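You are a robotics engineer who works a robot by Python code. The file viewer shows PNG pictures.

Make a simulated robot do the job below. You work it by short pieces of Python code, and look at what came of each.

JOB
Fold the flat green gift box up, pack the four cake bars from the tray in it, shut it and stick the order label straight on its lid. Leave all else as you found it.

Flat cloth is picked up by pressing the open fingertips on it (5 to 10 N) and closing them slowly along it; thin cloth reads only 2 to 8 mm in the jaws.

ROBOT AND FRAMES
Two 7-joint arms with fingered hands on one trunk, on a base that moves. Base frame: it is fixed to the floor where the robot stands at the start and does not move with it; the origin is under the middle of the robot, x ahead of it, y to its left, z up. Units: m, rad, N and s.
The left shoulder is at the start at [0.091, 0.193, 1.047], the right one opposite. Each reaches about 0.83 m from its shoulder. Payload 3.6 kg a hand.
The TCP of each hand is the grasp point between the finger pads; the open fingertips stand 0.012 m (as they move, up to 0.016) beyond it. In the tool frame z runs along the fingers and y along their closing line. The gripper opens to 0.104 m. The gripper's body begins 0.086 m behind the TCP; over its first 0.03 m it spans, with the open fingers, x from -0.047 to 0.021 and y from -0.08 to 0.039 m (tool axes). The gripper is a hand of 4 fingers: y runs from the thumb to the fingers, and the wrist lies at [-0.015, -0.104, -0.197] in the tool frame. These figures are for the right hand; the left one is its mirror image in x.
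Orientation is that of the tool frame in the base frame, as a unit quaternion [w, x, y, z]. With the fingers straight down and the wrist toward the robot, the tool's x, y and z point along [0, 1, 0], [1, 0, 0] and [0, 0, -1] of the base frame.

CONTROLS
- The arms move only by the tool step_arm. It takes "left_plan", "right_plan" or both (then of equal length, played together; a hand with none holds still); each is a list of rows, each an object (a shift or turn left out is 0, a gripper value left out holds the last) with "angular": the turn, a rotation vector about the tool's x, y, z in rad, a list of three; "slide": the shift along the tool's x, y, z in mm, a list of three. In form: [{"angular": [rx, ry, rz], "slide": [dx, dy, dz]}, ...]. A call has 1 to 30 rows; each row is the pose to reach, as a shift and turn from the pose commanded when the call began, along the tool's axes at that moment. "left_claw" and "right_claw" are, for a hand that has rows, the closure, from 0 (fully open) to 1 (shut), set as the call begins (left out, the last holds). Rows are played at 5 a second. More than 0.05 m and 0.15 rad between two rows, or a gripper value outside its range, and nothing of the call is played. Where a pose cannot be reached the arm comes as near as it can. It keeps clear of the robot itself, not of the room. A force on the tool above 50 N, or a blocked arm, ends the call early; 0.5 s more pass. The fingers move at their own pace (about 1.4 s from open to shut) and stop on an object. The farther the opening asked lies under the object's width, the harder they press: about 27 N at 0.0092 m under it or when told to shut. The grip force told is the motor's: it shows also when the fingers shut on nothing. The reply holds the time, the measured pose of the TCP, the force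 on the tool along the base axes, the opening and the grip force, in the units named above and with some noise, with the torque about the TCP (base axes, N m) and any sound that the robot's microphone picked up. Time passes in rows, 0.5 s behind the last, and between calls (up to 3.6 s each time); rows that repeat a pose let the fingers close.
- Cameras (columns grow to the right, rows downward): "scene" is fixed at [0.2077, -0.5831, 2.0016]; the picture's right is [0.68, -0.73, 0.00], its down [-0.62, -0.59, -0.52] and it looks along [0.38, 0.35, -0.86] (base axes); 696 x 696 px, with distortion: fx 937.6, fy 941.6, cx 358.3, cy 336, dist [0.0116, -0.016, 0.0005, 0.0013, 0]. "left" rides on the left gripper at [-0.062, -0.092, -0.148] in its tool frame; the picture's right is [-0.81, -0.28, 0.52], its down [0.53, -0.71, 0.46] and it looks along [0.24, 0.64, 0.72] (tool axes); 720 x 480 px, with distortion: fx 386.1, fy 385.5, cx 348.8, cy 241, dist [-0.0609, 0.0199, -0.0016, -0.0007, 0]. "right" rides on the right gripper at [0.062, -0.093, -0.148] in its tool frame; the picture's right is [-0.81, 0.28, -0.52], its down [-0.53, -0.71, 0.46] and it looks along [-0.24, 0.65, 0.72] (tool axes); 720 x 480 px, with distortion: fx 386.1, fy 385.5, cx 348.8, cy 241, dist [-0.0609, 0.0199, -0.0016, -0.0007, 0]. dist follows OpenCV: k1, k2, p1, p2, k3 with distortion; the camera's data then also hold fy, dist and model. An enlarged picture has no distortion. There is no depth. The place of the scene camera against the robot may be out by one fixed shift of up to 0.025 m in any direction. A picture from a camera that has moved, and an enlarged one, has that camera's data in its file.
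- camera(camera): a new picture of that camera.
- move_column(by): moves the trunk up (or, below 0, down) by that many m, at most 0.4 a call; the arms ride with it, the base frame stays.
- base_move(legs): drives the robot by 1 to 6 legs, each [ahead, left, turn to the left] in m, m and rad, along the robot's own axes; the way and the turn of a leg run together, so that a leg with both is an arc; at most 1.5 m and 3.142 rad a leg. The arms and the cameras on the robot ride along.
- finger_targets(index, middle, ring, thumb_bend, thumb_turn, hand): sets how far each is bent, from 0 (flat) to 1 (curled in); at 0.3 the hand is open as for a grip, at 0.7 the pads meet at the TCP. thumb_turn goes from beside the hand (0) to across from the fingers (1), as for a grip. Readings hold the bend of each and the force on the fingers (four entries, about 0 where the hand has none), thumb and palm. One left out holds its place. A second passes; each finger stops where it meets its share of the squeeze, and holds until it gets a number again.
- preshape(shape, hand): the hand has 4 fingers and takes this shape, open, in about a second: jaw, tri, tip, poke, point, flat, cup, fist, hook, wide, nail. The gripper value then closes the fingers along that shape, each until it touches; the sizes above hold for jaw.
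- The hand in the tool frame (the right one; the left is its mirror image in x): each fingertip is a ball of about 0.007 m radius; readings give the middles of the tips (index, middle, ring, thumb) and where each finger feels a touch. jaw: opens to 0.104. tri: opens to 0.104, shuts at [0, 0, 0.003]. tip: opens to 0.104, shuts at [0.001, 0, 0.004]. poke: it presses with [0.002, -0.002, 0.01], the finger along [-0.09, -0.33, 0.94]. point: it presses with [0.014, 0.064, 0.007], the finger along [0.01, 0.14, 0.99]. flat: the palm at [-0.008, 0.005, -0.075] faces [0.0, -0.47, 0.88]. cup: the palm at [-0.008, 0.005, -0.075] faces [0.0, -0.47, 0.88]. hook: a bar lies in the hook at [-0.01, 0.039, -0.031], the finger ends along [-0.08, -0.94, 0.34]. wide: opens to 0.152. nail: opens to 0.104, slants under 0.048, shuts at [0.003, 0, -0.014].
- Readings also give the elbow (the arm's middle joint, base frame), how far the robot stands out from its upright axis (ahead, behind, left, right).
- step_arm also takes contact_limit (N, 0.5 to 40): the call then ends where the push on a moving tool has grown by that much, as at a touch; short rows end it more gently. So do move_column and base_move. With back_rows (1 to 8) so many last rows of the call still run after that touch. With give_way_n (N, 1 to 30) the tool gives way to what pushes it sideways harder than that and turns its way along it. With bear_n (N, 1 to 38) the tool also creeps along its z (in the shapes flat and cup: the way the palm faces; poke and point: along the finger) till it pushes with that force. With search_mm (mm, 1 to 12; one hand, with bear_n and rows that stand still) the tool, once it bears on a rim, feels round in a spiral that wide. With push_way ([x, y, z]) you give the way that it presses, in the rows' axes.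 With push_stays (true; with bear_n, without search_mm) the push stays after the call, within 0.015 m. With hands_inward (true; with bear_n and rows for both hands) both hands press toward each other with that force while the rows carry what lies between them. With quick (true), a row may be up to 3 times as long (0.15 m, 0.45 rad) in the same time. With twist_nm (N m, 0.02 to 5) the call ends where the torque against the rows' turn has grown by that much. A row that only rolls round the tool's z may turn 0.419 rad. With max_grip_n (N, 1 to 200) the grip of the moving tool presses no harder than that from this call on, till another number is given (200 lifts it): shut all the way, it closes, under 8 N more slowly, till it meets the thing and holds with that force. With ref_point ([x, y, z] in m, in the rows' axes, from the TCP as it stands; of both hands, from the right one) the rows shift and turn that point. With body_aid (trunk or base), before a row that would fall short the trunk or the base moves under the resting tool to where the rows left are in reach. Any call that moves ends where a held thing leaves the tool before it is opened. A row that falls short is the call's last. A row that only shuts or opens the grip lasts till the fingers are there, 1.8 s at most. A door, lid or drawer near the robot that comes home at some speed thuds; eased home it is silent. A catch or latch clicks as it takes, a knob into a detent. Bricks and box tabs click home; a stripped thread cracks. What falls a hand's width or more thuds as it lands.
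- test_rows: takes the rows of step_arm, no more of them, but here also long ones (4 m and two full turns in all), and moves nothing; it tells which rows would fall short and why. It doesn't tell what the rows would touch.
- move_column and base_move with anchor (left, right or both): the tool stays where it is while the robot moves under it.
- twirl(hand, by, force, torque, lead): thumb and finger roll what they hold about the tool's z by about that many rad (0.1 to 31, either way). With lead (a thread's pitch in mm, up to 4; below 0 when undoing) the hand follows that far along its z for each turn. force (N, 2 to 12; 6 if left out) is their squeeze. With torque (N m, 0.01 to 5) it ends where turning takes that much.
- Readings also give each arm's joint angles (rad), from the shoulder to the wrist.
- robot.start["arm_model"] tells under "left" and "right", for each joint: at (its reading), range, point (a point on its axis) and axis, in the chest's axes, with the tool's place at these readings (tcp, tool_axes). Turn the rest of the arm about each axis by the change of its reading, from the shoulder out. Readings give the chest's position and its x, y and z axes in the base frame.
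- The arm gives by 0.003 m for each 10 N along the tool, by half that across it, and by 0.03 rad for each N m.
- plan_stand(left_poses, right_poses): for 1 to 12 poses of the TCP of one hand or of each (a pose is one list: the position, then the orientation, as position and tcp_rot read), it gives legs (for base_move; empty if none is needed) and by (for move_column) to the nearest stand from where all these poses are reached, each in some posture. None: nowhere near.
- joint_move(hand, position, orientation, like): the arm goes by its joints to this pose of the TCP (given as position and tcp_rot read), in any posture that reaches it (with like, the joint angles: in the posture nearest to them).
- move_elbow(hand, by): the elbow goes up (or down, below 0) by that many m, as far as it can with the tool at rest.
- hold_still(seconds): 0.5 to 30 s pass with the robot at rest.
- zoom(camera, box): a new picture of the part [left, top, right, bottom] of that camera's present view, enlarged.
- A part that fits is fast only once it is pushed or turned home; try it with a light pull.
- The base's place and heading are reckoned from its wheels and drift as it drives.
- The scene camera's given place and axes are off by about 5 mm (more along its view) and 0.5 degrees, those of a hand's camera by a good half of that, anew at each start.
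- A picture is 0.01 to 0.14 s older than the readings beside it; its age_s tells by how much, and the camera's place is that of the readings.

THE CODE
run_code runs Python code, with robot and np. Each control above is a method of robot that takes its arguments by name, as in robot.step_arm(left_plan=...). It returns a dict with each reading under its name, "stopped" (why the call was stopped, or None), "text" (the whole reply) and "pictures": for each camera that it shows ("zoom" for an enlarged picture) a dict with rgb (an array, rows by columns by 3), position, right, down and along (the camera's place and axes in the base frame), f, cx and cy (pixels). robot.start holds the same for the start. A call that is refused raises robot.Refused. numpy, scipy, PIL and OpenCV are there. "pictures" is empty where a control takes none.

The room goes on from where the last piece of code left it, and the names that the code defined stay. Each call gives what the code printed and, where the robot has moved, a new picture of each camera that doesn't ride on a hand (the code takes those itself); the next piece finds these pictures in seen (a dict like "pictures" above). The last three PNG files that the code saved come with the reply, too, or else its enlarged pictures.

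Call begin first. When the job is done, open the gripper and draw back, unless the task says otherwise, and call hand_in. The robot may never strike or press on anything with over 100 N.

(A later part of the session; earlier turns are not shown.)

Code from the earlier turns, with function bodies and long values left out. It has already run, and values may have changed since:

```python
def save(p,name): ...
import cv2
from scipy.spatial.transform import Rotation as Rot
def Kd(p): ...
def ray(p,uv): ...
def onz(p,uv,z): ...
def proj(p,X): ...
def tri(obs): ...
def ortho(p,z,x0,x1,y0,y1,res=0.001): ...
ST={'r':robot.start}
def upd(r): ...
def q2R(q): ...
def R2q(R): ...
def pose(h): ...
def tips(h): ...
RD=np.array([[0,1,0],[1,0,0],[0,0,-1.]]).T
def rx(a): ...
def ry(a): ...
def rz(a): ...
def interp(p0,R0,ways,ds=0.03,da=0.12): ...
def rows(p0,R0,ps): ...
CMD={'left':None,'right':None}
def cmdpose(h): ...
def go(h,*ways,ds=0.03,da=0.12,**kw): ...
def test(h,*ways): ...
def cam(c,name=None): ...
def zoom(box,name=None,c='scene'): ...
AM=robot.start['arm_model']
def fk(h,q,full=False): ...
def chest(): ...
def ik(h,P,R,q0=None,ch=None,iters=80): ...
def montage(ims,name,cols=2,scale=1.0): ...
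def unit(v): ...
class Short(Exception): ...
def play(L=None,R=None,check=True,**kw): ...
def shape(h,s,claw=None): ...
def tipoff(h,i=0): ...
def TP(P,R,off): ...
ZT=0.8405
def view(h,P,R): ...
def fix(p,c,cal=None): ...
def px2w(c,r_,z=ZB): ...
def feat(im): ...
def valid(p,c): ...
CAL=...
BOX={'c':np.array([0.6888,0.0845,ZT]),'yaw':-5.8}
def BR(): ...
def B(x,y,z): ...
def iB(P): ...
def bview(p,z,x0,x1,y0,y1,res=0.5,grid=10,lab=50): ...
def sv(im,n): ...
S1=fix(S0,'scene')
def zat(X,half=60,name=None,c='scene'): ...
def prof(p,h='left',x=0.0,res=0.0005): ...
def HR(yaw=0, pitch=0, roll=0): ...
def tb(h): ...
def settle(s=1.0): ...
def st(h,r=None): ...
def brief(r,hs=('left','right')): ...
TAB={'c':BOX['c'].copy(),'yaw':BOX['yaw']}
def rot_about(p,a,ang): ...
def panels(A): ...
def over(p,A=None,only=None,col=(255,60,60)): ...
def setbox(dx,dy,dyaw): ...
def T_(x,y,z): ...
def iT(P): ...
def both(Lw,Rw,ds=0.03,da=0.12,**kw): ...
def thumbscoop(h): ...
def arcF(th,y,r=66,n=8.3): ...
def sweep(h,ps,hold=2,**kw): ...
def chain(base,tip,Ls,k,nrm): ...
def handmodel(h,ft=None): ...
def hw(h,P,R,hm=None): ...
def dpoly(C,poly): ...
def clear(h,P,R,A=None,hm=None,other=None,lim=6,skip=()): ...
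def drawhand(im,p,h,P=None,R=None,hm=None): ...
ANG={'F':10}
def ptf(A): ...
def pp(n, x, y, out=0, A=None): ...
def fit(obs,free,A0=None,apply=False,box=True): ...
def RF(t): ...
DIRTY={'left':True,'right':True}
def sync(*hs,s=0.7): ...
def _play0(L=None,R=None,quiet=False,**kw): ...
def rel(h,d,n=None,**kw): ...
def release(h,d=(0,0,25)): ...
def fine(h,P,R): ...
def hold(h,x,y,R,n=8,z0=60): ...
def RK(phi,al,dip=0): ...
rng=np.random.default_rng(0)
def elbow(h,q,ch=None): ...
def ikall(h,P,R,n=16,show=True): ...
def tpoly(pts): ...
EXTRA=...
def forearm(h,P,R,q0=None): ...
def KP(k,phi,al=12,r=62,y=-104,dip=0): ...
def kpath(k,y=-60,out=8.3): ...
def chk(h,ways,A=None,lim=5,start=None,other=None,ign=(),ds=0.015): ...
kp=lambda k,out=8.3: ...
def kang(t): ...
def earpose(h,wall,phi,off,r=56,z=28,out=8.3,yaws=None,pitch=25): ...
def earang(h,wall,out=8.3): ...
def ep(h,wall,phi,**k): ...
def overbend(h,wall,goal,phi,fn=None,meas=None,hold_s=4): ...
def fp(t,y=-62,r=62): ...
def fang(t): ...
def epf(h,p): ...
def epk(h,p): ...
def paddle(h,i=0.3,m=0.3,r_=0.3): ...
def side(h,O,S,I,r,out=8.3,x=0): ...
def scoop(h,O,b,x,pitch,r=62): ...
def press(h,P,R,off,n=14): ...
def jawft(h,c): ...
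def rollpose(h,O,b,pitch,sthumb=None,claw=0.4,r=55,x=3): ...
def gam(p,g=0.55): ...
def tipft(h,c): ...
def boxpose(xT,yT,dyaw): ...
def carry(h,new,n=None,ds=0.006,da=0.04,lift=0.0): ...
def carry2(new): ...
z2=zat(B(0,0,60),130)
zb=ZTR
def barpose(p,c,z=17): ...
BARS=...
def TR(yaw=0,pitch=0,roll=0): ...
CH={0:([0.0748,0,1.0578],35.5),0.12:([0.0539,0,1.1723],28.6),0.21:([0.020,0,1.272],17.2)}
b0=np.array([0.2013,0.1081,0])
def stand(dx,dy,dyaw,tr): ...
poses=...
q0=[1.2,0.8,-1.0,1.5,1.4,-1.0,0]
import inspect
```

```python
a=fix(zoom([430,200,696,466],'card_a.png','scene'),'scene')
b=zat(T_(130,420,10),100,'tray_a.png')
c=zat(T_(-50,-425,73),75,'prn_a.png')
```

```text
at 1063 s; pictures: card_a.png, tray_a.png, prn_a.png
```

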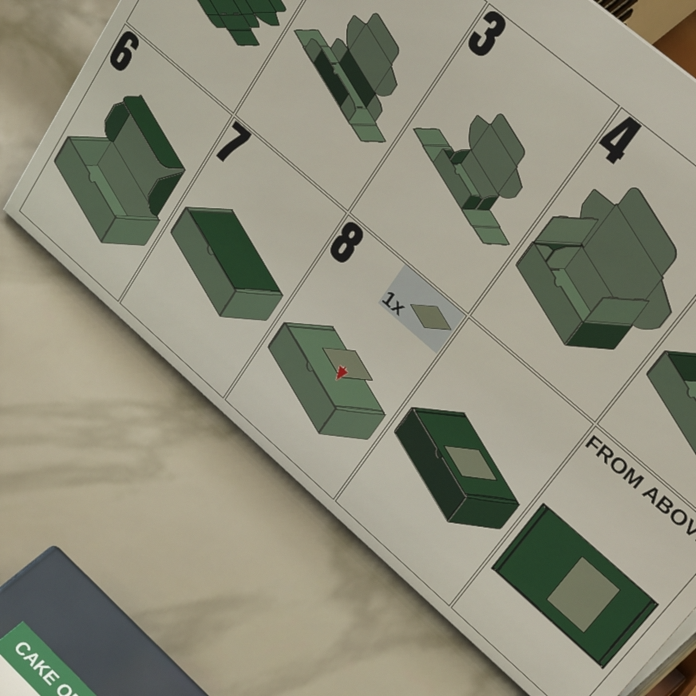

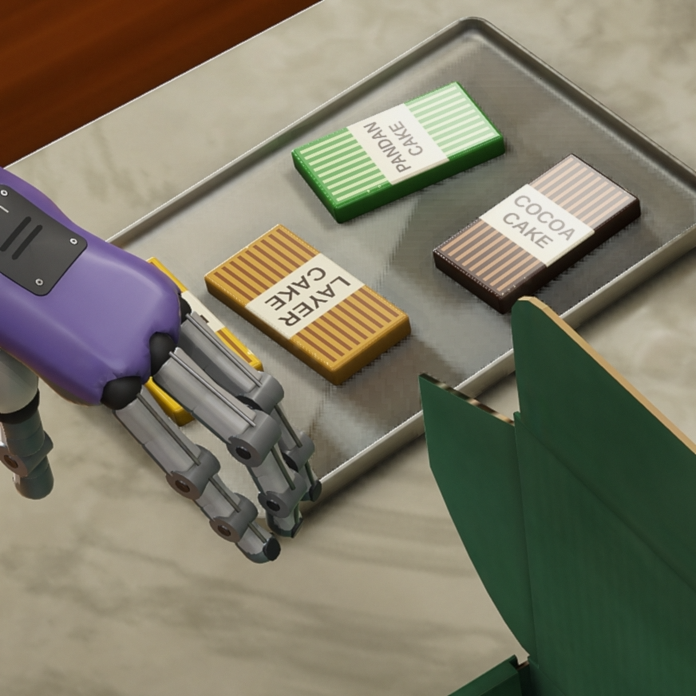

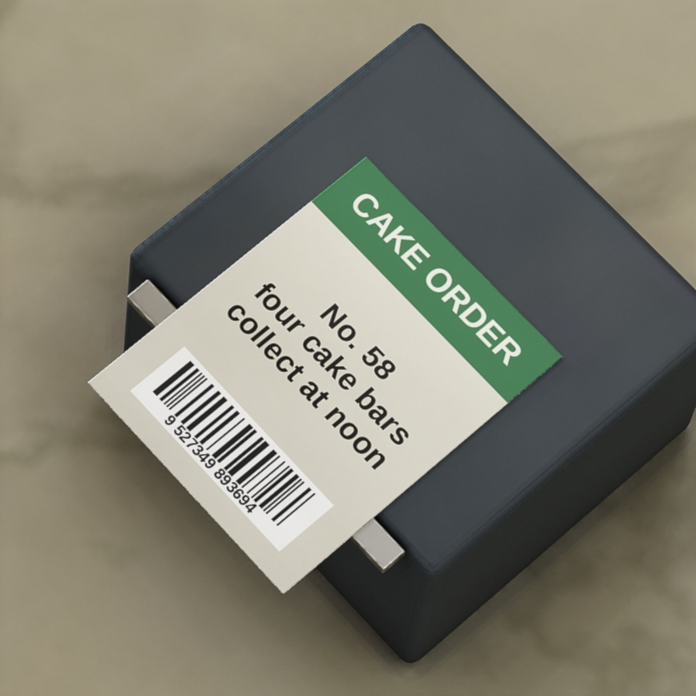

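```python
print(b0,{k:v for k,v in CH.items()})
print(chest())
def bestik(h,P,R,ch,q0=None,n=3):
    best=(None,9,0)
    rg=np.array(AM[h]['range'])
    for k in range(n):
        q,e,m=ik(h,P,R,q0 if k==0 else np.array(ST['r'][h+'_joint angles'])+rng.normal(0,0.5,7),ch,iters=60)
        if e<best[1]-1e-4 or (e<1e-3 and m>best[2]): best=(q,e,m)
        if e<1e-3 and m>0.1: break
    return best
picks={'coc':(T_(210.7,374.7,10),TR(-84)),'pan':(T_(192,465.4,10),TR(-98)),'panO':(T_(192,465.4,10),TR(82)),'lay':(T_(96.8,407,10),TR(7)),'ban':(T_(31.6,430.7,10),TR(0))}
places={'bl':(B(17,48.5,12),HR(0)),'br':(B(17,-48.5,12),HR(0)),'fr':(B(-20,-48.5,12),HR(0)),'frH':(B(-20,-48.5,115),HR(0))}
import time;t0=time.time()
for tr in CH:
  for dx,dy,dyaw in[(0.08,0.16,0),(0.10,0.17,0),(0.08,0.19,0),(0.09,0.14,10),(0.07,0.16,-10)]:
    ch=stand(dx,dy,dyaw,tr);s=''
    for k,(P,R) in {**picks,**places}.items():
        q,e,m=bestik('left',P,R,ch,n=2);s+=' %s %s'%(k,'ok%.2f'%m if e<1.5e-3 else '-%d'%(e*1000))
    print(tr,dx,dy,dyaw,s)
print(time.time()-t0)
```

```text
[0.2013 0.1081 0.    ] {0: ([0.0748, 0, 1.0578], 35.5), 0.12: ([0.0539, 0, 1.1723], 28.6), 0.21: ([0.02, 0, 1.272], 17.2)}
(array([0.2212, 0.1067, 1.2708]), array([[ 0.949 ,  0.107 ,  0.2967],
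       [-0.1022,  0.9943, -0.0319],
       [-0.2984,  0.    ,  0.9544]]))
0 0.08 0.16 0  coc ok0.46 pan ok0.20 panO ok0.18 lay ok0.29 ban ok0.11 bl ok0.27 br ok0.16 fr ok0.10 frH ok0.16
0 0.1 0.17 0  coc ok0.50 pan ok0.27 panO ok0.15 lay ok0.20 ban ok0.02 bl ok0.26 br ok0.10 fr ok0.03 frH ok0.10
0 0.08 0.19 0  coc ok0.49 pan ok0.26 panO ok0.17 lay ok0.26 ban ok0.06 bl ok0.31 br ok0.07 fr ok0.02 frH ok0.07
0 0.09 0.14 10  coc ok0.41 pan -11 panO ok0.23 lay ok0.39 ban ok0.20 bl ok0.30 br ok0.04 fr -6 frH ok0.06
0 0.07 0.16 -10  coc ok0.47 pan ok0.22 panO ok0.13 lay ok0.23 ban ok0.07 bl ok0.16 br ok0.29 fr ok0.27 frH ok0.24
0.12 0.08 0.16 0  coc ok0.53 pan -15 panO ok0.08 lay ok0.44 ban ok0.26 bl ok0.14 br ok0.06 fr ok0.02 frH ok0.12
0.12 0.1 0.17 0  coc ok0.58 pan ok0.33 panO ok0.21 lay ok0.36 ban ok0.18 bl ok0.11 br ok0.14 fr ok0.02 frH ok0.06
0.12 0.08 0.19 0  coc ok0.57 pan -2 panO ok0.06 lay ok0.42 ban ok0.22 bl ok0.11 br ok0.05 fr ok0.02 frH ok0.04
0.12 0.09 0.14 10  coc -6 pan -39 panO ok0.15 lay ok0.55 ban ok0.36 bl ok0.14 br ok0.11 fr ok0.02 frH ok0.02
0.12 0.07 0.16 -10  coc ok0.56 pan ok0.16 panO ok0.18 lay ok0.37 ban ok0.05 bl ok0.17 br ok0.09 fr ok0.04 frH ok0.29
0.21 0.08 0.16 0  coc -34 pan -65 panO ok0.47 lay ok0.76 ban ok0.57 bl ok0.39 br ok0.21 fr ok0.18 frH ok0.05
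0.21 0.1 0.17 0  coc -18 pan -46 panO ok0.39 lay ok0.67 ban ok0.49 bl ok0.34 br ok0.17 fr ok0.14 frH ok0.02
0.21 0.08 0.19 0  coc -29 pan -55 panO ok0.43 lay ok0.73 ban ok0.53 bl ok0.33 br ok0.14 fr ok0.12 frH ok0.04
0.21 0.09 0.14 10  coc -64 pan -83 panO ok0.40 lay ok0.87 ban ok0.67 bl ok0.37 br ok0.16 fr ok0.15 frH ok0.07
0.21 0.07 0.16 -10  coc -20 pan -53 panO ok0.39 lay ok0.68 ban ok0.51 bl ok0.41 br ok0.29 fr ok0.24 frH ok0.08
4.773904085159302
at 1063 s; pictures: none, as the robot has not moved
```

```python
CH[0.06]=([0.066,0,1.115],32.3)
def elb(h,q,ch):
    p,Rr,pts,axs=fk(h,q,True);return ch[0]+ch[1]@pts[3]
for tr,dx,dy,dyaw in[(0.06,0.07,0.16,-10),(0.06,0.06,0.16,-8),(0.06,0.07,0.14,-8),(0,0.05,0.15,-8),(0,0.06,0.13,-5)]:
    ch=stand(dx,dy,dyaw,tr);s=''
    for k,(P,R) in {**picks,**places}.items():
        q,e,m=bestik('left',P,R,ch,n=3);s+='\n    %s %s elbow %s q %s'%(k,'ok%.2f'%m if e<1.5e-3 else '-%d'%(e*1000),np.round(iT(elb('left',q,ch))),np.round(q,2))
    print(tr,dx,dy,dyaw,s)
print(np.round(AM['left']['range'],2),ST['r']['left_joint angles'],ST['r']['stands out'])
```

```text
0.06 0.07 0.16 -10 
    coc ok0.52 elbow [-73. 508. 187.] q [ 1.66  0.93 -0.89  1.06  1.8  -1.48 -1.27]
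    pan ok0.27 elbow [-61. 503. 213.] q [ 1.82  0.92 -1.06  0.67  1.88 -1.74 -1.78]
    panO ok0.20 elbow [-76. 525. 240.] q [ 2.    1.03 -1.56  1.54  0.95 -1.8   2.09]
    lay ok0.27 elbow [-215.  609.  238.] q [ 0.75  1.5  -0.36  2.24  0.83 -1.16  1.14]
    ban ok0.11 elbow [-276.  616.  323.] q [ 1.24  1.86 -1.05  2.4   0.81 -0.8   1.18]
    bl ok0.20 elbow [ 10. 293. 286.] q [ 2.23  0.21 -1.86  2.31  0.98 -1.74  2.29]
    br ok0.29 elbow [ -6. 207. 283.] q [ 2.22 -0.07 -1.81  1.97  1.04 -1.71  2.23]
    fr ok0.26 elbow [-15. 185. 291.] q [ 2.25 -0.14 -1.82  2.03  1.1  -1.74  2.36]
    frH ok0.30 elbow [-33. 202. 383.] q [ 2.54 -0.1  -1.65  2.03  1.39 -1.71  2.28]
0.06 0.06 0.16 -8 
    coc ok0.50 elbow [-74. 495. 190.] q [ 1.73  0.83 -0.92  0.94  1.78 -1.51 -1.31]
    pan ok0.22 elbow [-52. 473. 221.] q [ 1.9   0.76 -1.03  0.42  1.77 -1.79 -1.88]
    panO ok0.22 elbow [-81. 517. 239.] q [ 2.01  0.94 -1.57  1.46  0.95 -1.79  2.06]
    lay ok0.33 elbow [-222.  605.  201.] q [ 0.96  1.36 -0.49  2.18  0.82 -1.26  1.04]
    ban ok0.16 elbow [-306.  616.  183.] q [-0.09  1.25  0.58  2.36  0.88 -1.2   0.79]
    bl ok0.03 elbow [-290.  176.  -17.] q [ 0.66 -0.37 -0.74  2.27 -0.76 -1.98  0.35]
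    br ok0.31 elbow [-20. 216. 277.] q [ 2.2  -0.08 -1.79  1.93  1.01 -1.7   2.17]
    fr ok0.25 elbow [-28. 197. 286.] q [ 2.23 -0.15 -1.81  1.99  1.07 -1.73  2.3 ]
    frH ok0.29 elbow [-45. 211. 378.] q [ 2.52 -0.11 -1.65  2.    1.36 -1.7   2.22]
0.06 0.07 0.14 -8 
    coc ok0.49 elbow [-74. 488. 190.] q [ 1.71  0.88 -0.92  0.97  1.8  -1.51 -1.33]
    pan ok0.20 elbow [-49. 464. 222.] q [ 1.89  0.8  -1.05  0.43  1.79 -1.8  -1.91]
    panO ok0.22 elbow [-85. 511. 235.] q [ 1.98  1.   -1.52  1.5   0.92 -1.79  2.03]
    lay ok0.32 elbow [-230.  594.  227.] q [ 0.74  1.46 -0.32  2.19  0.85 -1.15  1.05]
    ban ok0.16 elbow [-320.  591.  167.] q [-0.15  1.16  0.69  2.35  0.91 -1.22  0.67]
    bl ok0.16 elbow [  5. 298. 283.] q [ 2.22  0.24 -1.85  2.35  0.95 -1.74  2.26]
    br ok0.30 elbow [ -7. 208. 283.] q [ 2.22 -0.05 -1.81  2.02  1.03 -1.71  2.23]
    fr ok0.27 elbow [-15. 185. 292.] q [ 2.25 -0.12 -1.82  2.08  1.08 -1.74  2.36]
    frH ok0.30 elbow [-33. 202. 384.] q [ 2.54 -0.07 -1.64  2.09  1.38 -1.71  2.27]
0 0.05 0.15 -8 
    coc ok0.42 elbow [-71. 488. 164.] q [ 1.93  0.85 -1.    0.92  1.83 -1.59 -1.28]
    pan ok0.11 elbow [-41. 445. 203.] q [ 2.13  0.7  -1.08  0.24  1.72 -1.9  -1.93]
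    panO ok0.17 elbow [-87. 511. 214.] q [ 2.24  0.96 -1.64  1.46  1.02 -1.84  1.99]
    lay ok0.33 elbow [-223.  591.  277.] q [ 0.28  1.83  0.21  2.18  1.08 -0.99  1.19]
    ban ok0.16 elbow [-305.  611.  157.] q [-0.22  1.32  0.95  2.35  1.09 -1.27  0.75]
    bl ok0.20 elbow [-14. 312. 272.] q [ 2.42  0.26 -1.74  2.32  1.14 -1.72  2.19]
    br ok0.31 elbow [-25. 220. 270.] q [ 2.41 -0.03 -1.72  1.98  1.17 -1.7   2.15]
    fr ok0.29 elbow [-33. 201. 282.] q [ 2.45 -0.1  -1.72  2.05  1.23 -1.72  2.27]
    frH ok0.25 elbow [-53. 221. 349.] q [ 2.67 -0.04 -1.53  1.98  1.47 -1.75  2.13]
0 0.06 0.13 -5 
    coc ok0.40 elbow [-72. 476. 166.] q [ 1.95  0.81 -1.02  0.88  1.83 -1.61 -1.32]
    pan -5 elbow [-48. 444. 200.] q [ 2.1   0.69 -0.99  0.3   1.65 -1.92 -1.92]
    panO ok0.18 elbow [-91. 503. 213.] q [ 2.23  0.94 -1.63  1.45  1.01 -1.82  1.96]
    lay ok0.35 elbow [-231.  579.  279.] q [ 0.22  1.85  0.26  2.16  1.09 -0.95  1.15]
    ban ok0.19 elbow [-313.  596.  148.] q [-0.06  1.32  0.81  2.32  1.1  -1.27  0.68]
    bl ok0.15 elbow [-14. 312. 273.] q [ 2.42  0.25 -1.73  2.36  1.13 -1.71  2.19]
    br ok0.31 elbow [-21. 218. 272.] q [ 2.42 -0.05 -1.71  2.04  1.17 -1.7   2.16]
    fr ok0.29 elbow [-30. 198. 284.] q [ 2.46 -0.11 -1.71  2.1   1.24 -1.72  2.29]
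    frH ok0.26 elbow [-51. 219. 352.] q [ 2.67 -0.05 -1.51  2.04  1.48 -1.75  2.15]
[[-1.15  2.97]
 [-0.4   2.57]
 [-2.57  2.57]
 [ 0.03  2.51]
 [-2.86  2.86]
 [-2.01  2.01]
 [-3.    3.  ]] [0.576, 1.26, -0.408, 1.908, 1.843, -0.958, -0.881] [0.473, 0.26, 0.558, 0.571]
at 1063 s; pictures: none, as the robot has not moved
```

```python
for tr,dx,dy,dyaw in[(0.12,0.07,0.33,0),(0.12,0.07,0.40,0),(0.06,0.05,0.33,0)]:
    ch=stand(dx,dy,dyaw,tr);s=''
    for k,(P,R) in picks.items():
        q,e,m=bestik('left',P,R,ch,n=3);s+='\n    %s %s elbow %s q %s'%(k,'ok%.2f'%m if e<1.5e-3 else '-%d'%(e*1000),np.round(iT(elb('left',q,ch))),np.round(q,2))
    print(tr,dx,dy,dyaw,s)
places['blH']=(B(17,48.5,115),HR(0))
for tr,dx,dy,dyaw in[(0.12,-0.03,-0.1,0),(0.12,-0.06,-0.1,0),(0.12,-0.06,0,0),(0.21,0,0,0),(0.12,-0.06,0.05,0)]:
    ch=stand(dx,dy,dyaw,tr);s=''
    for k,(P,R) in places.items():
        q,e,m=bestik('left',P,R,ch,n=3);s+='\n    %s %s elbow %s q %s'%(k,'ok%.2f'%m if e<1.5e-3 else '-%d'%(e*1000),np.round(iT(elb('left',q,ch))),np.round(q,2))
    print(tr,dx,dy,dyaw,s)
A=dict(ANG)
for x,c in[(17,0.55),(17,0.47),(14,0.47),(-20,0.55),(-20,0.47),(-16,0.47),(-12,0.47)]:
    print(x,c,clear('left',B(x,48.5,13),HR(0),A,handmodel('left',jawft('left',c)),lim=12))
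```

```text
0.12 0.07 0.33 0 
    coc ok0.69 elbow [-61. 568. 212.] q [ 1.64  0.31 -0.97  0.83  1.54 -1.32 -1.14]
    pan ok0.49 elbow [-65. 600. 227.] q [ 1.69  0.42 -1.02  0.71  1.7  -1.52 -1.53]
    panO ok0.12 elbow [-111.  419.  130.] q [ 1.29 -0.24 -0.08  1.13 -0.81 -1.89  1.37]
    lay ok0.43 elbow [-132.  668.  170.] q [ 1.41  0.67 -1.17  2.03  0.47 -1.57  1.28]
    ban ok0.22 elbow [-179.  712.  166.] q [ 1.26  0.84 -1.1   2.3   0.45 -1.55  1.22]
0.12 0.07 0.4 0 
    coc ok0.56 elbow [-52. 592. 215.] q [ 1.67  0.16 -1.    0.76  1.5  -1.26 -1.07]
    pan ok0.56 elbow [-58. 641. 222.] q [ 1.68  0.32 -1.03  0.76  1.66 -1.45 -1.41]
    panO ok0.05 elbow [-100.  473.  152.] q [ 1.37 -0.28 -0.27  0.96 -0.64 -1.96  1.59]
    lay ok0.34 elbow [-101.  680.  162.] q [ 1.46  0.46 -1.24  1.93  0.42 -1.67  1.35]
    ban ok0.29 elbow [-132.  725.  156.] q [ 1.38  0.62 -1.25  2.22  0.41 -1.68  1.34]
0.06 0.05 0.33 0 
    coc ok0.62 elbow [-60. 570. 185.] q [ 1.82  0.31 -1.    0.84  1.6  -1.38 -1.08]
    pan ok0.43 elbow [-66. 602. 201.] q [ 1.87  0.43 -1.06  0.71  1.76 -1.58 -1.47]
    panO ok0.22 elbow [-47. 556. 263.] q [ 2.16  0.28 -1.81  1.14  1.2  -1.79  2.27]
    lay ok0.45 elbow [-111.  679.  190.] q [ 1.82  0.72 -1.39  2.05  0.71 -1.55  1.41]
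    ban ok0.18 elbow [-153.  723.  184.] q [ 1.72  0.9  -1.33  2.33  0.69 -1.55  1.36]
0.12 -0.03 -0.1 0 
    bl ok0.29 elbow [-303.  305.  177.] q [ 1.19  0.94 -0.96  2.23  0.53 -1.42  1.08]
    br ok0.35 elbow [-235.  239.  167.] q [ 1.4   0.67 -1.22  2.17  0.46 -1.6   1.28]
    fr ok0.22 elbow [-245.  245.  161.] q [ 1.35  0.7  -1.24  2.29  0.41 -1.67  1.34]
    frH ok0.14 elbow [-195.  255.  319.] q [ 2.06  0.74 -1.6   2.38  0.89 -1.59  1.63]
    blH ok0.21 elbow [-271.  322.  275.] q [ 1.76  1.05 -1.25  2.31  0.88 -1.48  1.21]
0.12 -0.06 -0.1 0 
    bl ok0.40 elbow [-318.  295.  176.] q [ 1.25  0.9  -0.97  2.11  0.56 -1.39  1.03]
    br ok0.46 elbow [-257.  231.  169.] q [ 1.42  0.64 -1.2   2.06  0.48 -1.54  1.22]
    fr ok0.32 elbow [-267.  241.  166.] q [ 1.39  0.68 -1.23  2.19  0.45 -1.61  1.29]
    frH ok0.24 elbow [-224.  253.  309.] q [ 2.01  0.73 -1.55  2.27  0.88 -1.56  1.53]
    blH ok0.32 elbow [-288.  313.  272.] q [ 1.76  0.99 -1.24  2.19  0.88 -1.45  1.15]
0.12 -0.06 0 0 
    bl ok0.46 elbow [-255.  329.  169.] q [ 1.42  0.63 -1.2   2.05  0.48 -1.55  1.22]
    br ok0.36 elbow [-216.  244.  165.] q [ 1.5   0.34 -1.31  1.89  0.43 -1.64  1.33]
    fr ok0.27 elbow [-225.  247.  151.] q [ 1.45  0.35 -1.31  2.01  0.39 -1.74  1.37]
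    frH ok0.43 elbow [-175.  254.  339.] q [ 2.13  0.38 -1.67  2.09  0.95 -1.57  1.73]
    blH ok0.39 elbow [-218.  343.  299.] q [ 1.97  0.69 -1.49  2.12  0.88 -1.52  1.42]
0.21 0 0 0 
    bl ok0.56 elbow [-331.  282.  159.] q [ 0.65  0.44 -0.82  1.96  0.07 -1.43  0.89]
    br ok0.50 elbow [-304.  203.  150.] q [ 0.73  0.19 -0.95  1.79 -0.07 -1.51  0.96]
    fr ok0.45 elbow [-344.  195.  131.] q [ 0.58  0.16 -0.9   1.91 -0.19 -1.55  0.9 ]
    frH ok0.20 elbow [-205.  247.  245.] q [ 1.21  0.35 -1.32  2.1   0.35 -1.81  1.41]
    blH ok0.36 elbow [-233.  337.  274.] q [ 1.22  0.66 -1.25  2.15  0.46 -1.59  1.29]
0.12 -0.06 0.05 0 
    bl ok0.40 elbow [-232.  337.  166.] q [ 1.47  0.48 -1.27  1.98  0.45 -1.6   1.28]
    br ok0.35 elbow [-204.  247.  169.] q [ 1.53  0.19 -1.35  1.76  0.42 -1.66  1.37]
    fr ok0.24 elbow [-217.  247.  148.] q [ 1.45  0.19 -1.33  1.89  0.35 -1.77  1.38]
    frH ok0.43 elbow [-165.  253.  346.] q [ 2.16  0.21 -1.69  1.96  0.98 -1.57  1.78]
    blH ok0.46 elbow [-192.  349.  312.] q [ 2.03  0.53 -1.56  2.05  0.89 -1.54  1.52]
17 0.55 [('f02', 'base', -0.7), ('f11', 'base', 10.7), ('f12', 'base', -0.7), ('f22', 'base', 3.5), ('t2', 'base', 0.5), ('f00', 'K', 7.0), ('f01', 'K', 7.5), ('f02', 'K', 11.1), ('f10', 'K', -4.4), ('f11', 'K', -3.9), ('f12', 'K', 5.5), ('f20', 'K', 2.3), ('f21', 'K', 2.8), ('f22', 'K', 8.2), ('f10', 'Lid', 9.3), ('f02', 'table', 1.8), ('f12', 'table', 1.8), ('f22', 'table', 6.0), ('t2', 'table', 3.0)]
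17 0.47 [('f02', 'base', -0.7), ('f11', 'base', 11.2), ('f12', 'base', -0.7), ('f22', 'base', 3.5), ('t2', 'base', 0.5), ('f00', 'K', 5.1), ('f01', 'K', 5.6), ('f02', 'K', 7.9), ('f10', 'K', -6.6), ('f11', 'K', -6.1), ('f12', 'K', 2.0), ('f20', 'K', 0.3), ('f21', 'K', 0.8), ('f22', 'K', 4.9), ('f10', 'Lid', 8.0), ('f20', 'Lid', 10.9), ('f02', 'table', 1.8), ('f12', 'table', 1.8), ('f22', 'table', 6.0), ('t2', 'table', 3.0)]
14 0.47 [('f02', 'base', -0.7), ('f11', 'base', 11.2), ('f12', 'base', -0.7), ('f22', 'base', 3.5), ('t2', 'base', 0.5), ('f00', 'K', 8.1), ('f01', 'K', 8.6), ('f02', 'K', 10.9), ('f10', 'K', -3.6), ('f11', 'K', -3.1), ('f12', 'K', 5.0), ('f20', 'K', 3.3), ('f21', 'K', 3.8), ('f22', 'K', 7.9), ('f10', 'Lid', 10.6), ('f02', 'table', 1.8), ('f12', 'table', 1.8), ('f22', 'table', 6.0), ('t2', 'table', 3.0)]
-20 0.55 [('f02', 'base', -0.7), ('f11', 'base', 10.7), ('f12', 'base', -0.7), ('f22', 'base', 3.5), ('t2', 'base', 0.5), ('t0', 'F', 2.0), ('t1', 'F', 5.0), ('t2', 'F', 5.5), ('f02', 'table', 1.8), ('f12', 'table', 1.8), ('f22', 'table', 6.0), ('t2', 'table', 3.0)]
-20 0.47 [('f02', 'base', -0.7), ('f11', 'base', 11.2), ('f12', 'base', -0.7), ('f22', 'base', 3.5), ('t2', 'base', 0.5), ('t0', 'F', 0.4), ('t1', 'F', 1.9), ('t2', 'F', 2.4), ('f02', 'table', 1.8), ('f12', 'table', 1.8), ('f22', 'table', 6.0), ('t2', 'table', 3.0)]
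-16 0.47 [('f02', 'base', -0.7), ('f11', 'base', 11.2), ('f12', 'base', -0.7), ('f22', 'base', 3.5), ('t2', 'base', 0.5), ('t0', 'F', 4.4), ('t1', 'F', 5.9), ('t2', 'F', 6.4), ('f02', 'table', 1.8), ('f12', 'table', 1.8), ('f22', 'table', 6.0), ('t2', 'table', 3.0)]
-12 0.47 [('f02', 'base', -0.7), ('f11', 'base', 11.2), ('f12', 'base', -0.7), ('f22', 'base', 3.5), ('t2', 'base', 0.5), ('t0', 'F', 8.4), ('t1', 'F', 9.9), ('t2', 'F', 10.4), ('f02', 'table', 1.8), ('f12', 'table', 1.8), ('f22', 'table', 6.0), ('t2', 'table', 3.0)]
at 1063 s; pictures: none, as the robot has not moved
```

```python
a=cam('left');b=cam('right');c=fix(zoom([0,0,230,230],'s_tl.png','scene'),'scene')
montage([a,b],'hands.png')
S=fix(cam('scene'),'scene')
for uv in[(0,80),(60,30),(125,0),(0,150),(100,360)]: print(uv,np.round(iT(onz(S,uv,ZT))),np.round(iT(onz(S,uv,0))))
```

```text
(0, 80) [-96. 604.   0.] [ 136. 1552. -840.]
(60, 30) [ 47. 644.   0.] [ 383. 1622. -840.]
(125, 0) [178. 636.   0.] [ 609. 1607. -840.]
(0, 150) [-174.  465.    0.] [   0. 1312. -841.]
(100, 360) [-262.   30.    0.] [-152.  560. -840.]
at 1063 s; pictures: s_tl.png, hands.png
```

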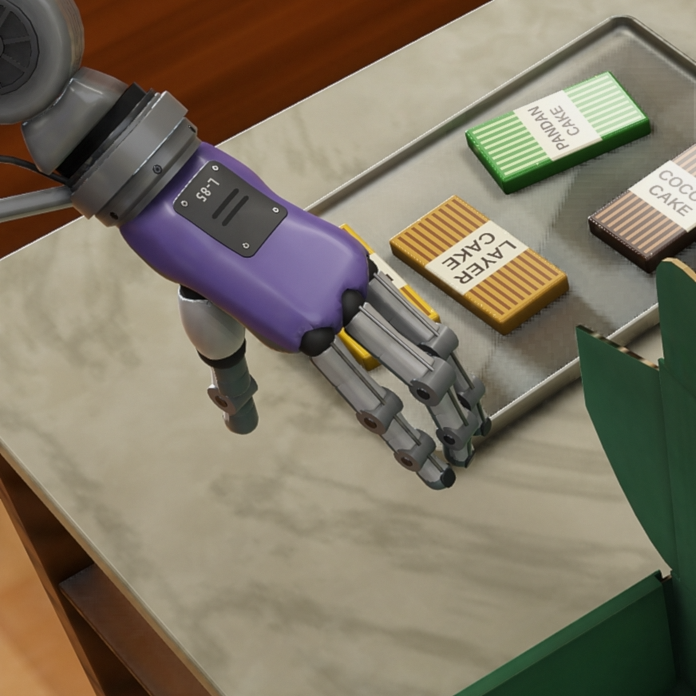

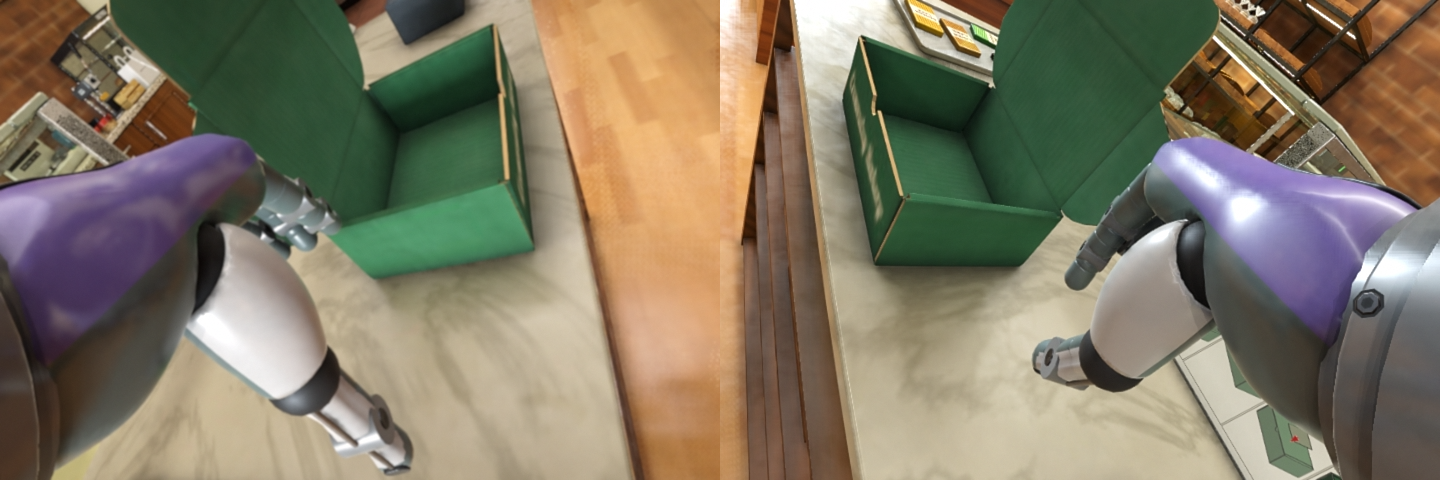

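```python
w=[(T_(-150,-260,200),TR(60,20)),(T_(-200,-240,230),TR(75,35))]
chk('right',w)
go('right',*w)
a=cam('right','look_l.png')
```

```text
chk right 10 rows: clear
right tcp [-138.6 -239.8  228.2] tips [[-133.6, -219.7, 238.4], [-139.2, -271.4, 265.3], [-123.9, -282.1, 269.3], [-142.8, -258.0, 211.6]] touch None F [-0.5 -0.1  0.9] ff [0.0, 0.1, 0.0, 0.1, 0.1, 0.1]
   t 1065.2 stopped: None
at 1065 s; pictures: scene, look_l.png
```

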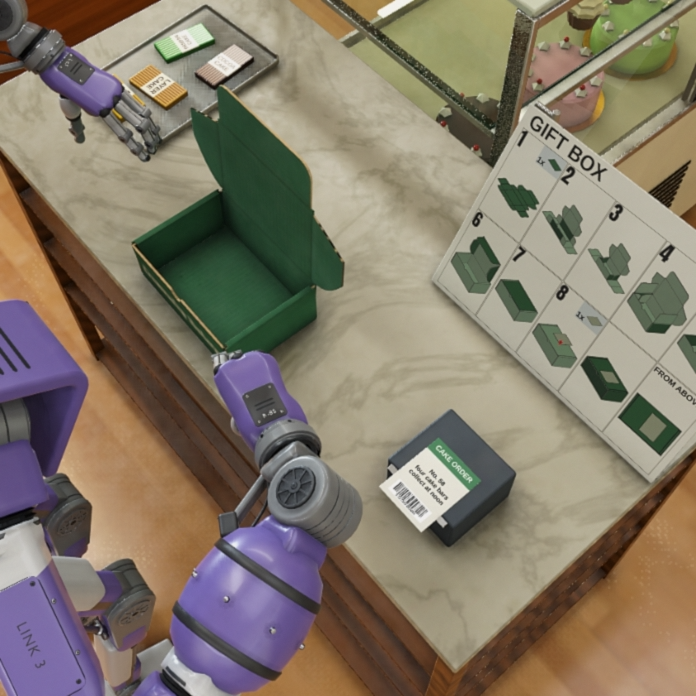

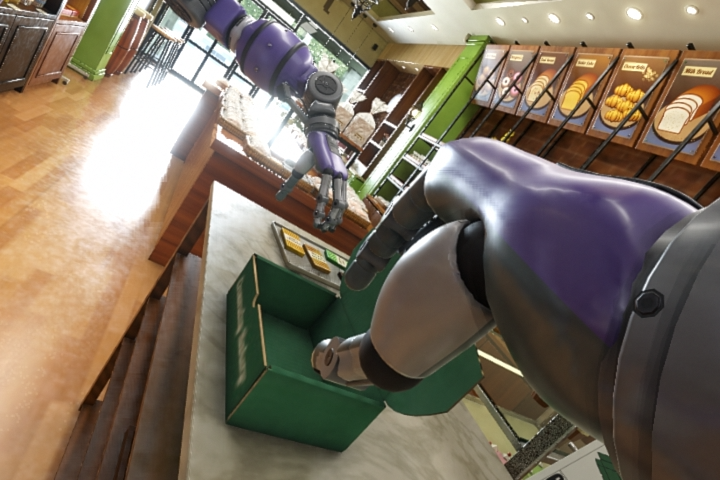

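```python
a=fix(a,'right')
print(np.round(iT(onz(a,(150,260),0))),np.round(iT(onz(a,(213,181),ZT))))
w=[(T_(-230,-380,190),TR(30,35))]
chk('right',w)
go('right',*w)
r=upd(robot.move_column(by=-0.09,anchor='both'));print(r['text'][:400]);print(r['chest position'],r['stands out'],np.round(iT(r['right_elbow'])),np.round(iT(r['left_elbow'])))
sync()
```

```text
[-101. 1531. -840.] [-174.  576.    0.]
chk right 10 rows: clear
right tcp [-165.5 -380.7  190.4] tips [[-147.8, -370.2, 200.7], [-188.4, -402.9, 227.3], [-185.3, -421.3, 231.1], [-181.3, -390.5, 173.7]] touch None F [-0.3  0.5  0.6] ff [0.1, 0.0, 0.0, 0.1, 0.0, 0.1]
   t 1067.1 stopped: None 
time: 1069.2
left_position: [0.639, 0.322, 0.9813]
left_tcp_rot: [0.084, 0.982, 0.167, 0.017]
left_wrist_force: [0.8, 0.4, -0.7]
left_ft_torque: [-0.02, -0.04, -0.02]
left_opening: 0.0987
left_gripper_force: 0.0
left_shape: jaw
left_bend: [0.3, 0.3, 0.3, 0.33, 0.97]
left_finger forces: [0.1, 0.0, 0.0, 0.1, 0.1, 0.0]
left_fingertips: [[-0.0056, 0.0596, 0.0044], [0.0116, 0.0596, 0.0043], [0.0269, 0.
[0.2533, 0.1039, 1.1758] [0.473, 0.26, 0.569, 0.54] [-650. -393.  204.] [-384.  480.  323.]
at 1070 s; pictures: scene
```

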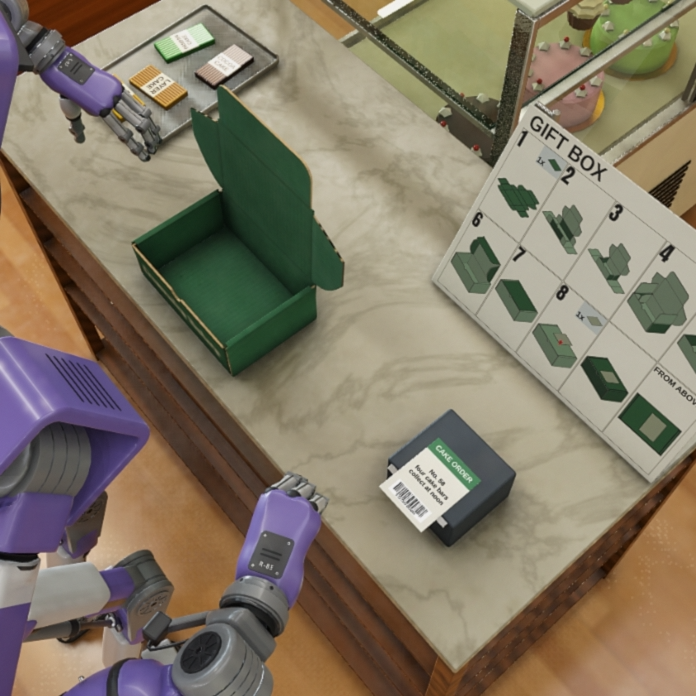

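```python
def baseT():
    x,y,a=ST['r']['robot x, y, heading'];return iT(np.array([x,y,ZT]))[:2],np.degrees(a)-TAB['yaw']
def drive(xT,yT,yaw=0,mid=None,**kw):
    x,y,a=ST['r']['robot x, y, heading'];legs=[];cur=np.array([x,y,0])
    for t in ([mid] if mid is not None else [])+[(xT,yT)]:
        W=T_(t[0],t[1],0);d=rz(-np.degrees(a))@(W-cur);legs.append([float(d[0]),float(d[1]),0.0]);cur=W
    da=np.radians(TAB['yaw']+yaw)-a
    if abs(da)>0.01: legs[-1][2]=float(da)
    r=upd(robot.base_move(legs=legs,**kw));print('drive',np.round(legs,3).tolist(),r['stopped'],r.get('heard'));CMD['left']=CMD['right']=None;sync();print(baseT());return r
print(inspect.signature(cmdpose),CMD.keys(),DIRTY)
print(baseT())
r=drive(-417,254,mid=(-487,254))
print(np.round(iT(pose('left')[0])),np.round(iT(pose('right')[0])))
def barover(p,names=None,z=13):
    im=np.ascontiguousarray(np.asarray(p['rgb']).astype('uint8')).copy()
    for n,(c,a) in BARS.items():
        if names and n not in names: continue
        W=np.array([T_(*(np.r_[c[:2],z]+rz(a)@[sx*46.5,sy*24,0])) for sx,sy in((1,1),(1,-1),(-1,-1),(-1,1))])
        uv=proj(p,W)
        for i in range(4): cv2.line(im,tuple((uv[i]*8).astype(int)),tuple((uv[(i+1)%4]*8).astype(int)),(255,0,255),1,cv2.LINE_AA,3)
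    return im
w=[(T_(60,400,150),TR(-20,0))]
chk('left',w);go('left',*w);sync('left')
a=fix(cam('left'),'left');sv(barover(a),'l_bars.png')
```

```text
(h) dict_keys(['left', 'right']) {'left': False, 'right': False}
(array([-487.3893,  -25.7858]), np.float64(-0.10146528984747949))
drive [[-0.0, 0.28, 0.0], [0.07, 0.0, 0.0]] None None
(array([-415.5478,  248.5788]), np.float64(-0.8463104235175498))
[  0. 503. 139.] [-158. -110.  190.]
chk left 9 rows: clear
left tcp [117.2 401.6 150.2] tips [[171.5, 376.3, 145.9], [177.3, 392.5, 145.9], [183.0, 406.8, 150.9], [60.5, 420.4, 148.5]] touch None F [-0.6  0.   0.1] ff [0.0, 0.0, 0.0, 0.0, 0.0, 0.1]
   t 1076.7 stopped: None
at 1077 s; pictures: scene, l_bars.png
```

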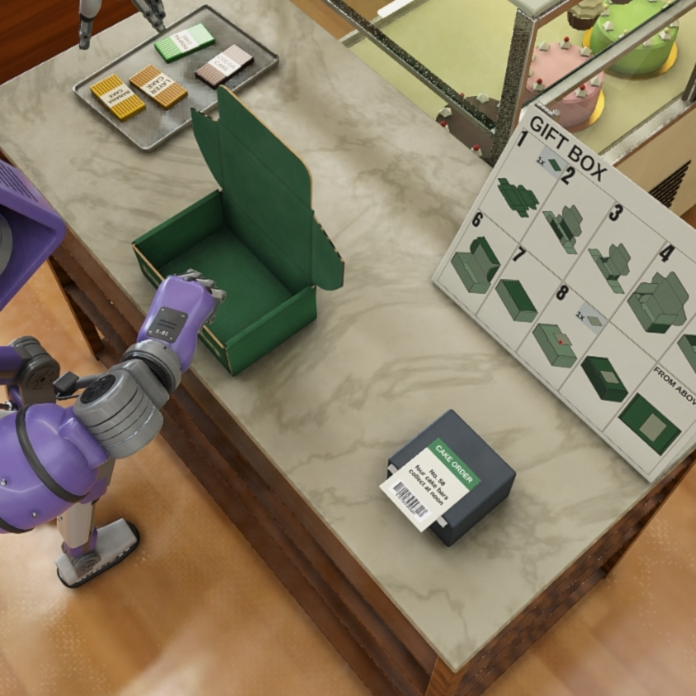

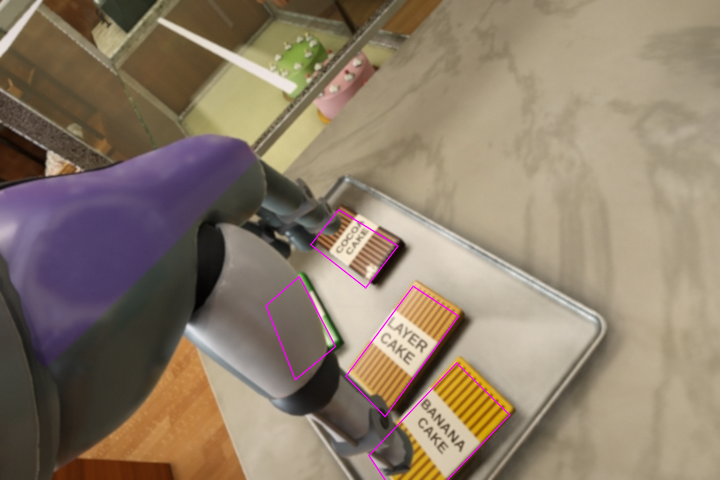

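```python
def tview(p,z,x0,x1,y0,y1,res=0.5):
    xs=np.arange(x1,x0,-res);ys=np.arange(y1,y0,-res)
    X,Y=np.meshgrid(xs,ys,indexing='ij')
    W=TAB['c']+np.c_[X.ravel(),Y.ravel(),np.full(X.size,z)]@rz(TAB['yaw']).T/1000
    uv=proj(p,W).reshape(X.shape+(2,)).astype('float32')
    return cv2.remap(np.asarray(p['rgb']).astype('uint8'),uv[...,0],uv[...,1],cv2.INTER_CUBIC)
SZ=zat(T_(130,420,10),95,'tray_b.png')
LZ=zat(T_(100,400,10),230,'tray_l.png',c='left')
A_=tview(SZ,13,-20,280,320,520,0.4);B_=tview(LZ,13,-20,280,320,520,0.4)
montage([A_,B_,(A_//2+B_//2)],'reg.png',cols=3)
```

```text
at 1077 s; pictures: tray_b.png, tray_l.png, reg.png
```

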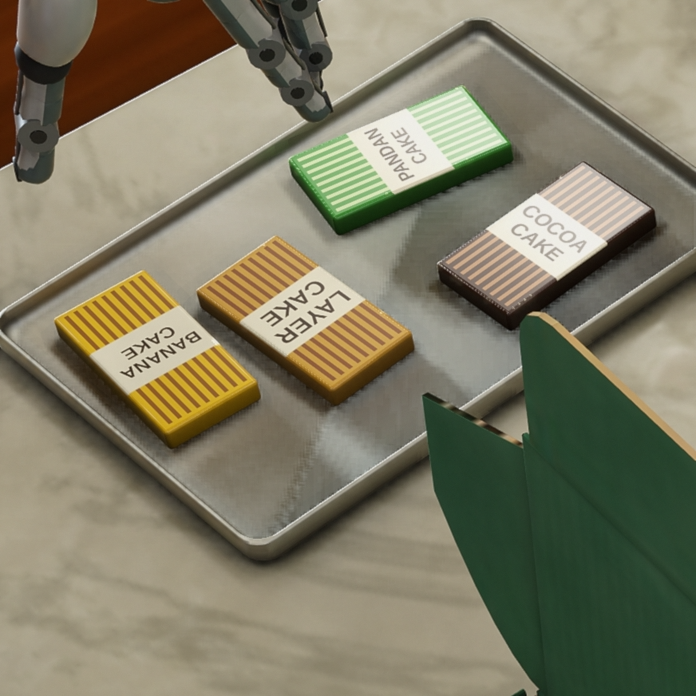

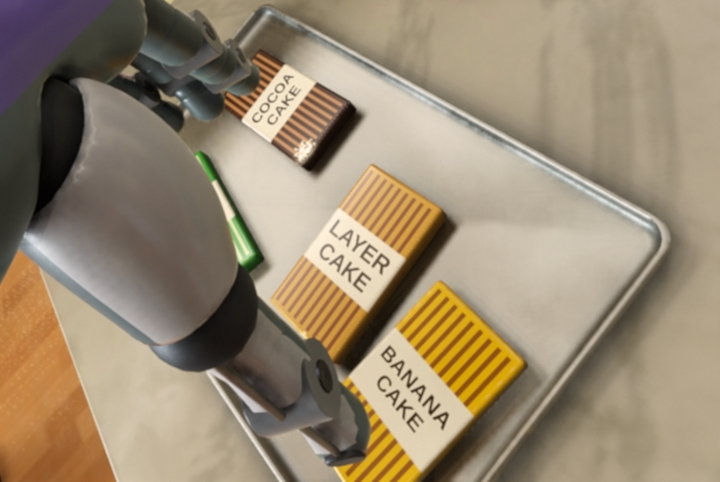

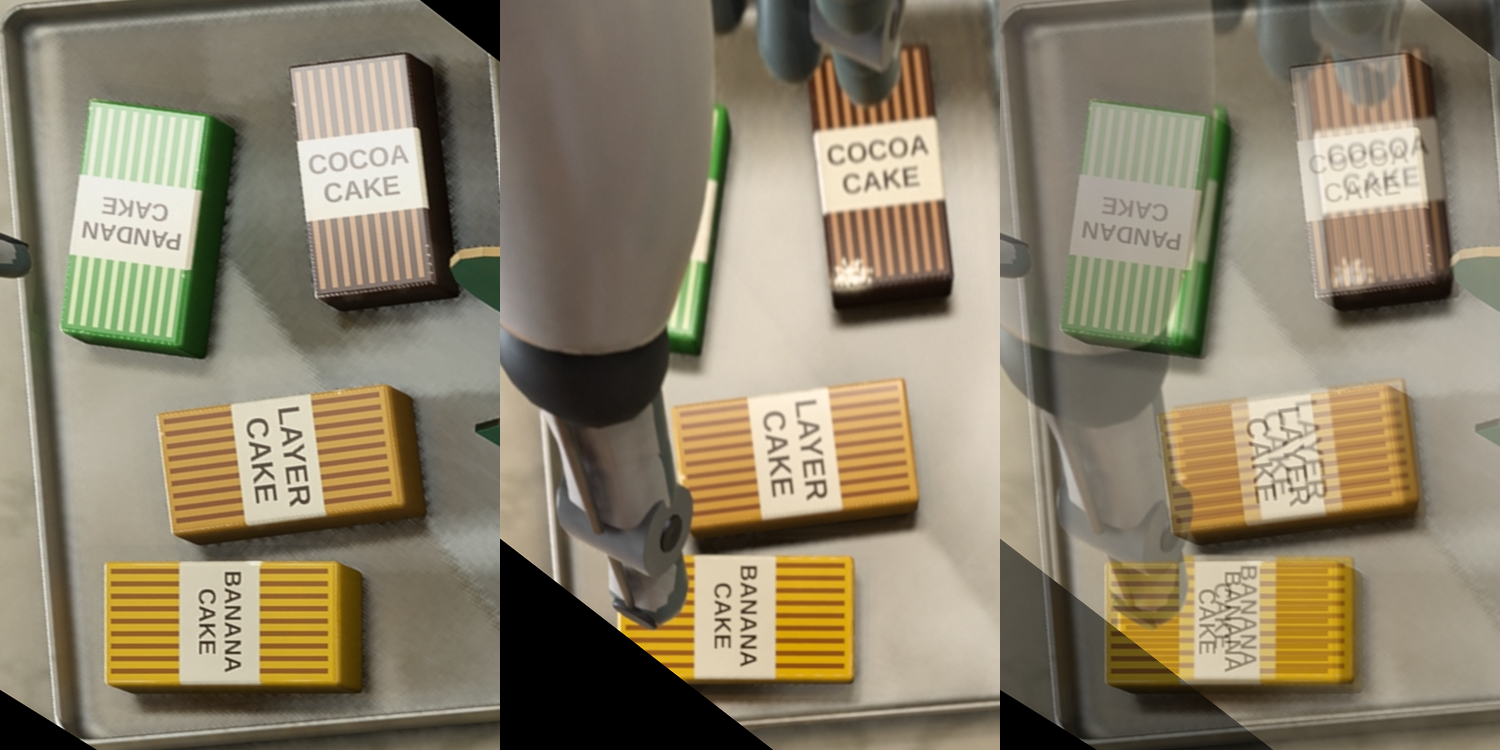

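```python
def hp(im,s=12):
    g=cv2.cvtColor(im,cv2.COLOR_RGB2GRAY).astype('float32');return cv2.GaussianBlur(g,(0,0),1.2)-cv2.GaussianBlur(g,(0,0),s)
def match(pS,pH,pts,z,half=20,rad=20,res=0.4):
    out=[]
    for x,y in pts:
        t=hp(tview(pS,z,x-half,x+half,y-half,y+half,res));s=hp(tview(pH,z,x-half-rad,x+half+rad,y-half-rad,y+half+rad,res))
        m=cv2.matchTemplate(s,t,cv2.TM_CCOEFF_NORMED);i,j=np.unravel_index(m.argmax(),m.shape)
        d=np.array([rad-i*res,rad-j*res]);out.append((np.array([x,y]),d,float(m.max())));print((round(x),round(y)),np.round(d,1),'score %.2f'%m.max())
    return out
M=match(SZ,LZ,[BARS[n][0][:2] for n in('banana','layer','cocoa')],13)
for t in tips('left'): print(np.round(proj(SZ,t)[0]))
def drift(d,ang=0,about=(0,0)):
    # the room, as seen in the odometry frame, shifts by d (table axes, mm) and turns by ang about a table point
    global S1
    c=T_(about[0],about[1],0);D=rz(ang);t=rz(TAB['yaw'])@np.r_[d[0],d[1],0]/1000
    f=lambda X:(np.asarray(X)-c)@D.T+c+t
    for F in(TAB,BOX): F['c']=f(F['c']);F['yaw']+=ang
    for k in EXTRA: EXTRA[k]=f(EXTRA[k])
    raw=np.array(seen['scene']['position']);cal=CAL['scene']
    CAL['scene']=np.r_[Rot.from_matrix(D@Rot.from_rotvec(cal[:3]).as_matrix()).as_rotvec(),f(raw+cal[3:])-raw]
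    S1=fix(seen['scene'],'scene')
print(seen['scene']['position'],S1['position'])
```

```text
(32, 431) [ 2.4 -6.4] score 0.93
(97, 407) [ 2.8 -6.8] score 0.96
(211, 375) [ 3.6 -7.6] score 0.92
[324. 105.]
[314.  78.]
[304.  46.]
[ 42. 162.]
[ 0.2076 -0.5831  2.0016] [ 0.2076 -0.564   1.9907]
at 1077 s; pictures: none, as the robot has not moved
```

```python
LZ1=LZ
w=[(T_(150,420,130),TR(-60,0)),(T_(190,440,100),TR(-84,0))]
chk('left',w);go('left',*w);sync('left')
LZ2=fix(cam('left','l2.png'),'left')
for z in(10,14,18):
    print(z);M=match(LZ1,LZ2,[BARS[n][0][:2]+[3,-6] for n in('layer','cocoa')],z,half=16)
```

```text
chk left 12 rows: clear
left tcp [251.3 441.8 100.2] tips [[252.1, 381.9, 95.8], [269.2, 383.7, 95.9], [284.5, 384.8, 100.8], [243.7, 501.0, 98.5]] touch None F [-0.5 -0.8  0.3] ff [0.0, 0.0, 0.0, 0.0, 0.1, 0.0]
   t 1079.8 stopped: None 
10
(100, 401) [-2.8  0. ] score 0.96
(214, 369) [-3.6  0. ] score 0.93
14
(100, 401) [-0.4  2.4] score 0.96
(214, 369) [-1.2  2.8] score 0.90
18
(100, 401) [2.  5.2] score 0.96
(214, 369) [0.8 5.2] score 0.94
at 1080 s; pictures: scene, l2.png
```

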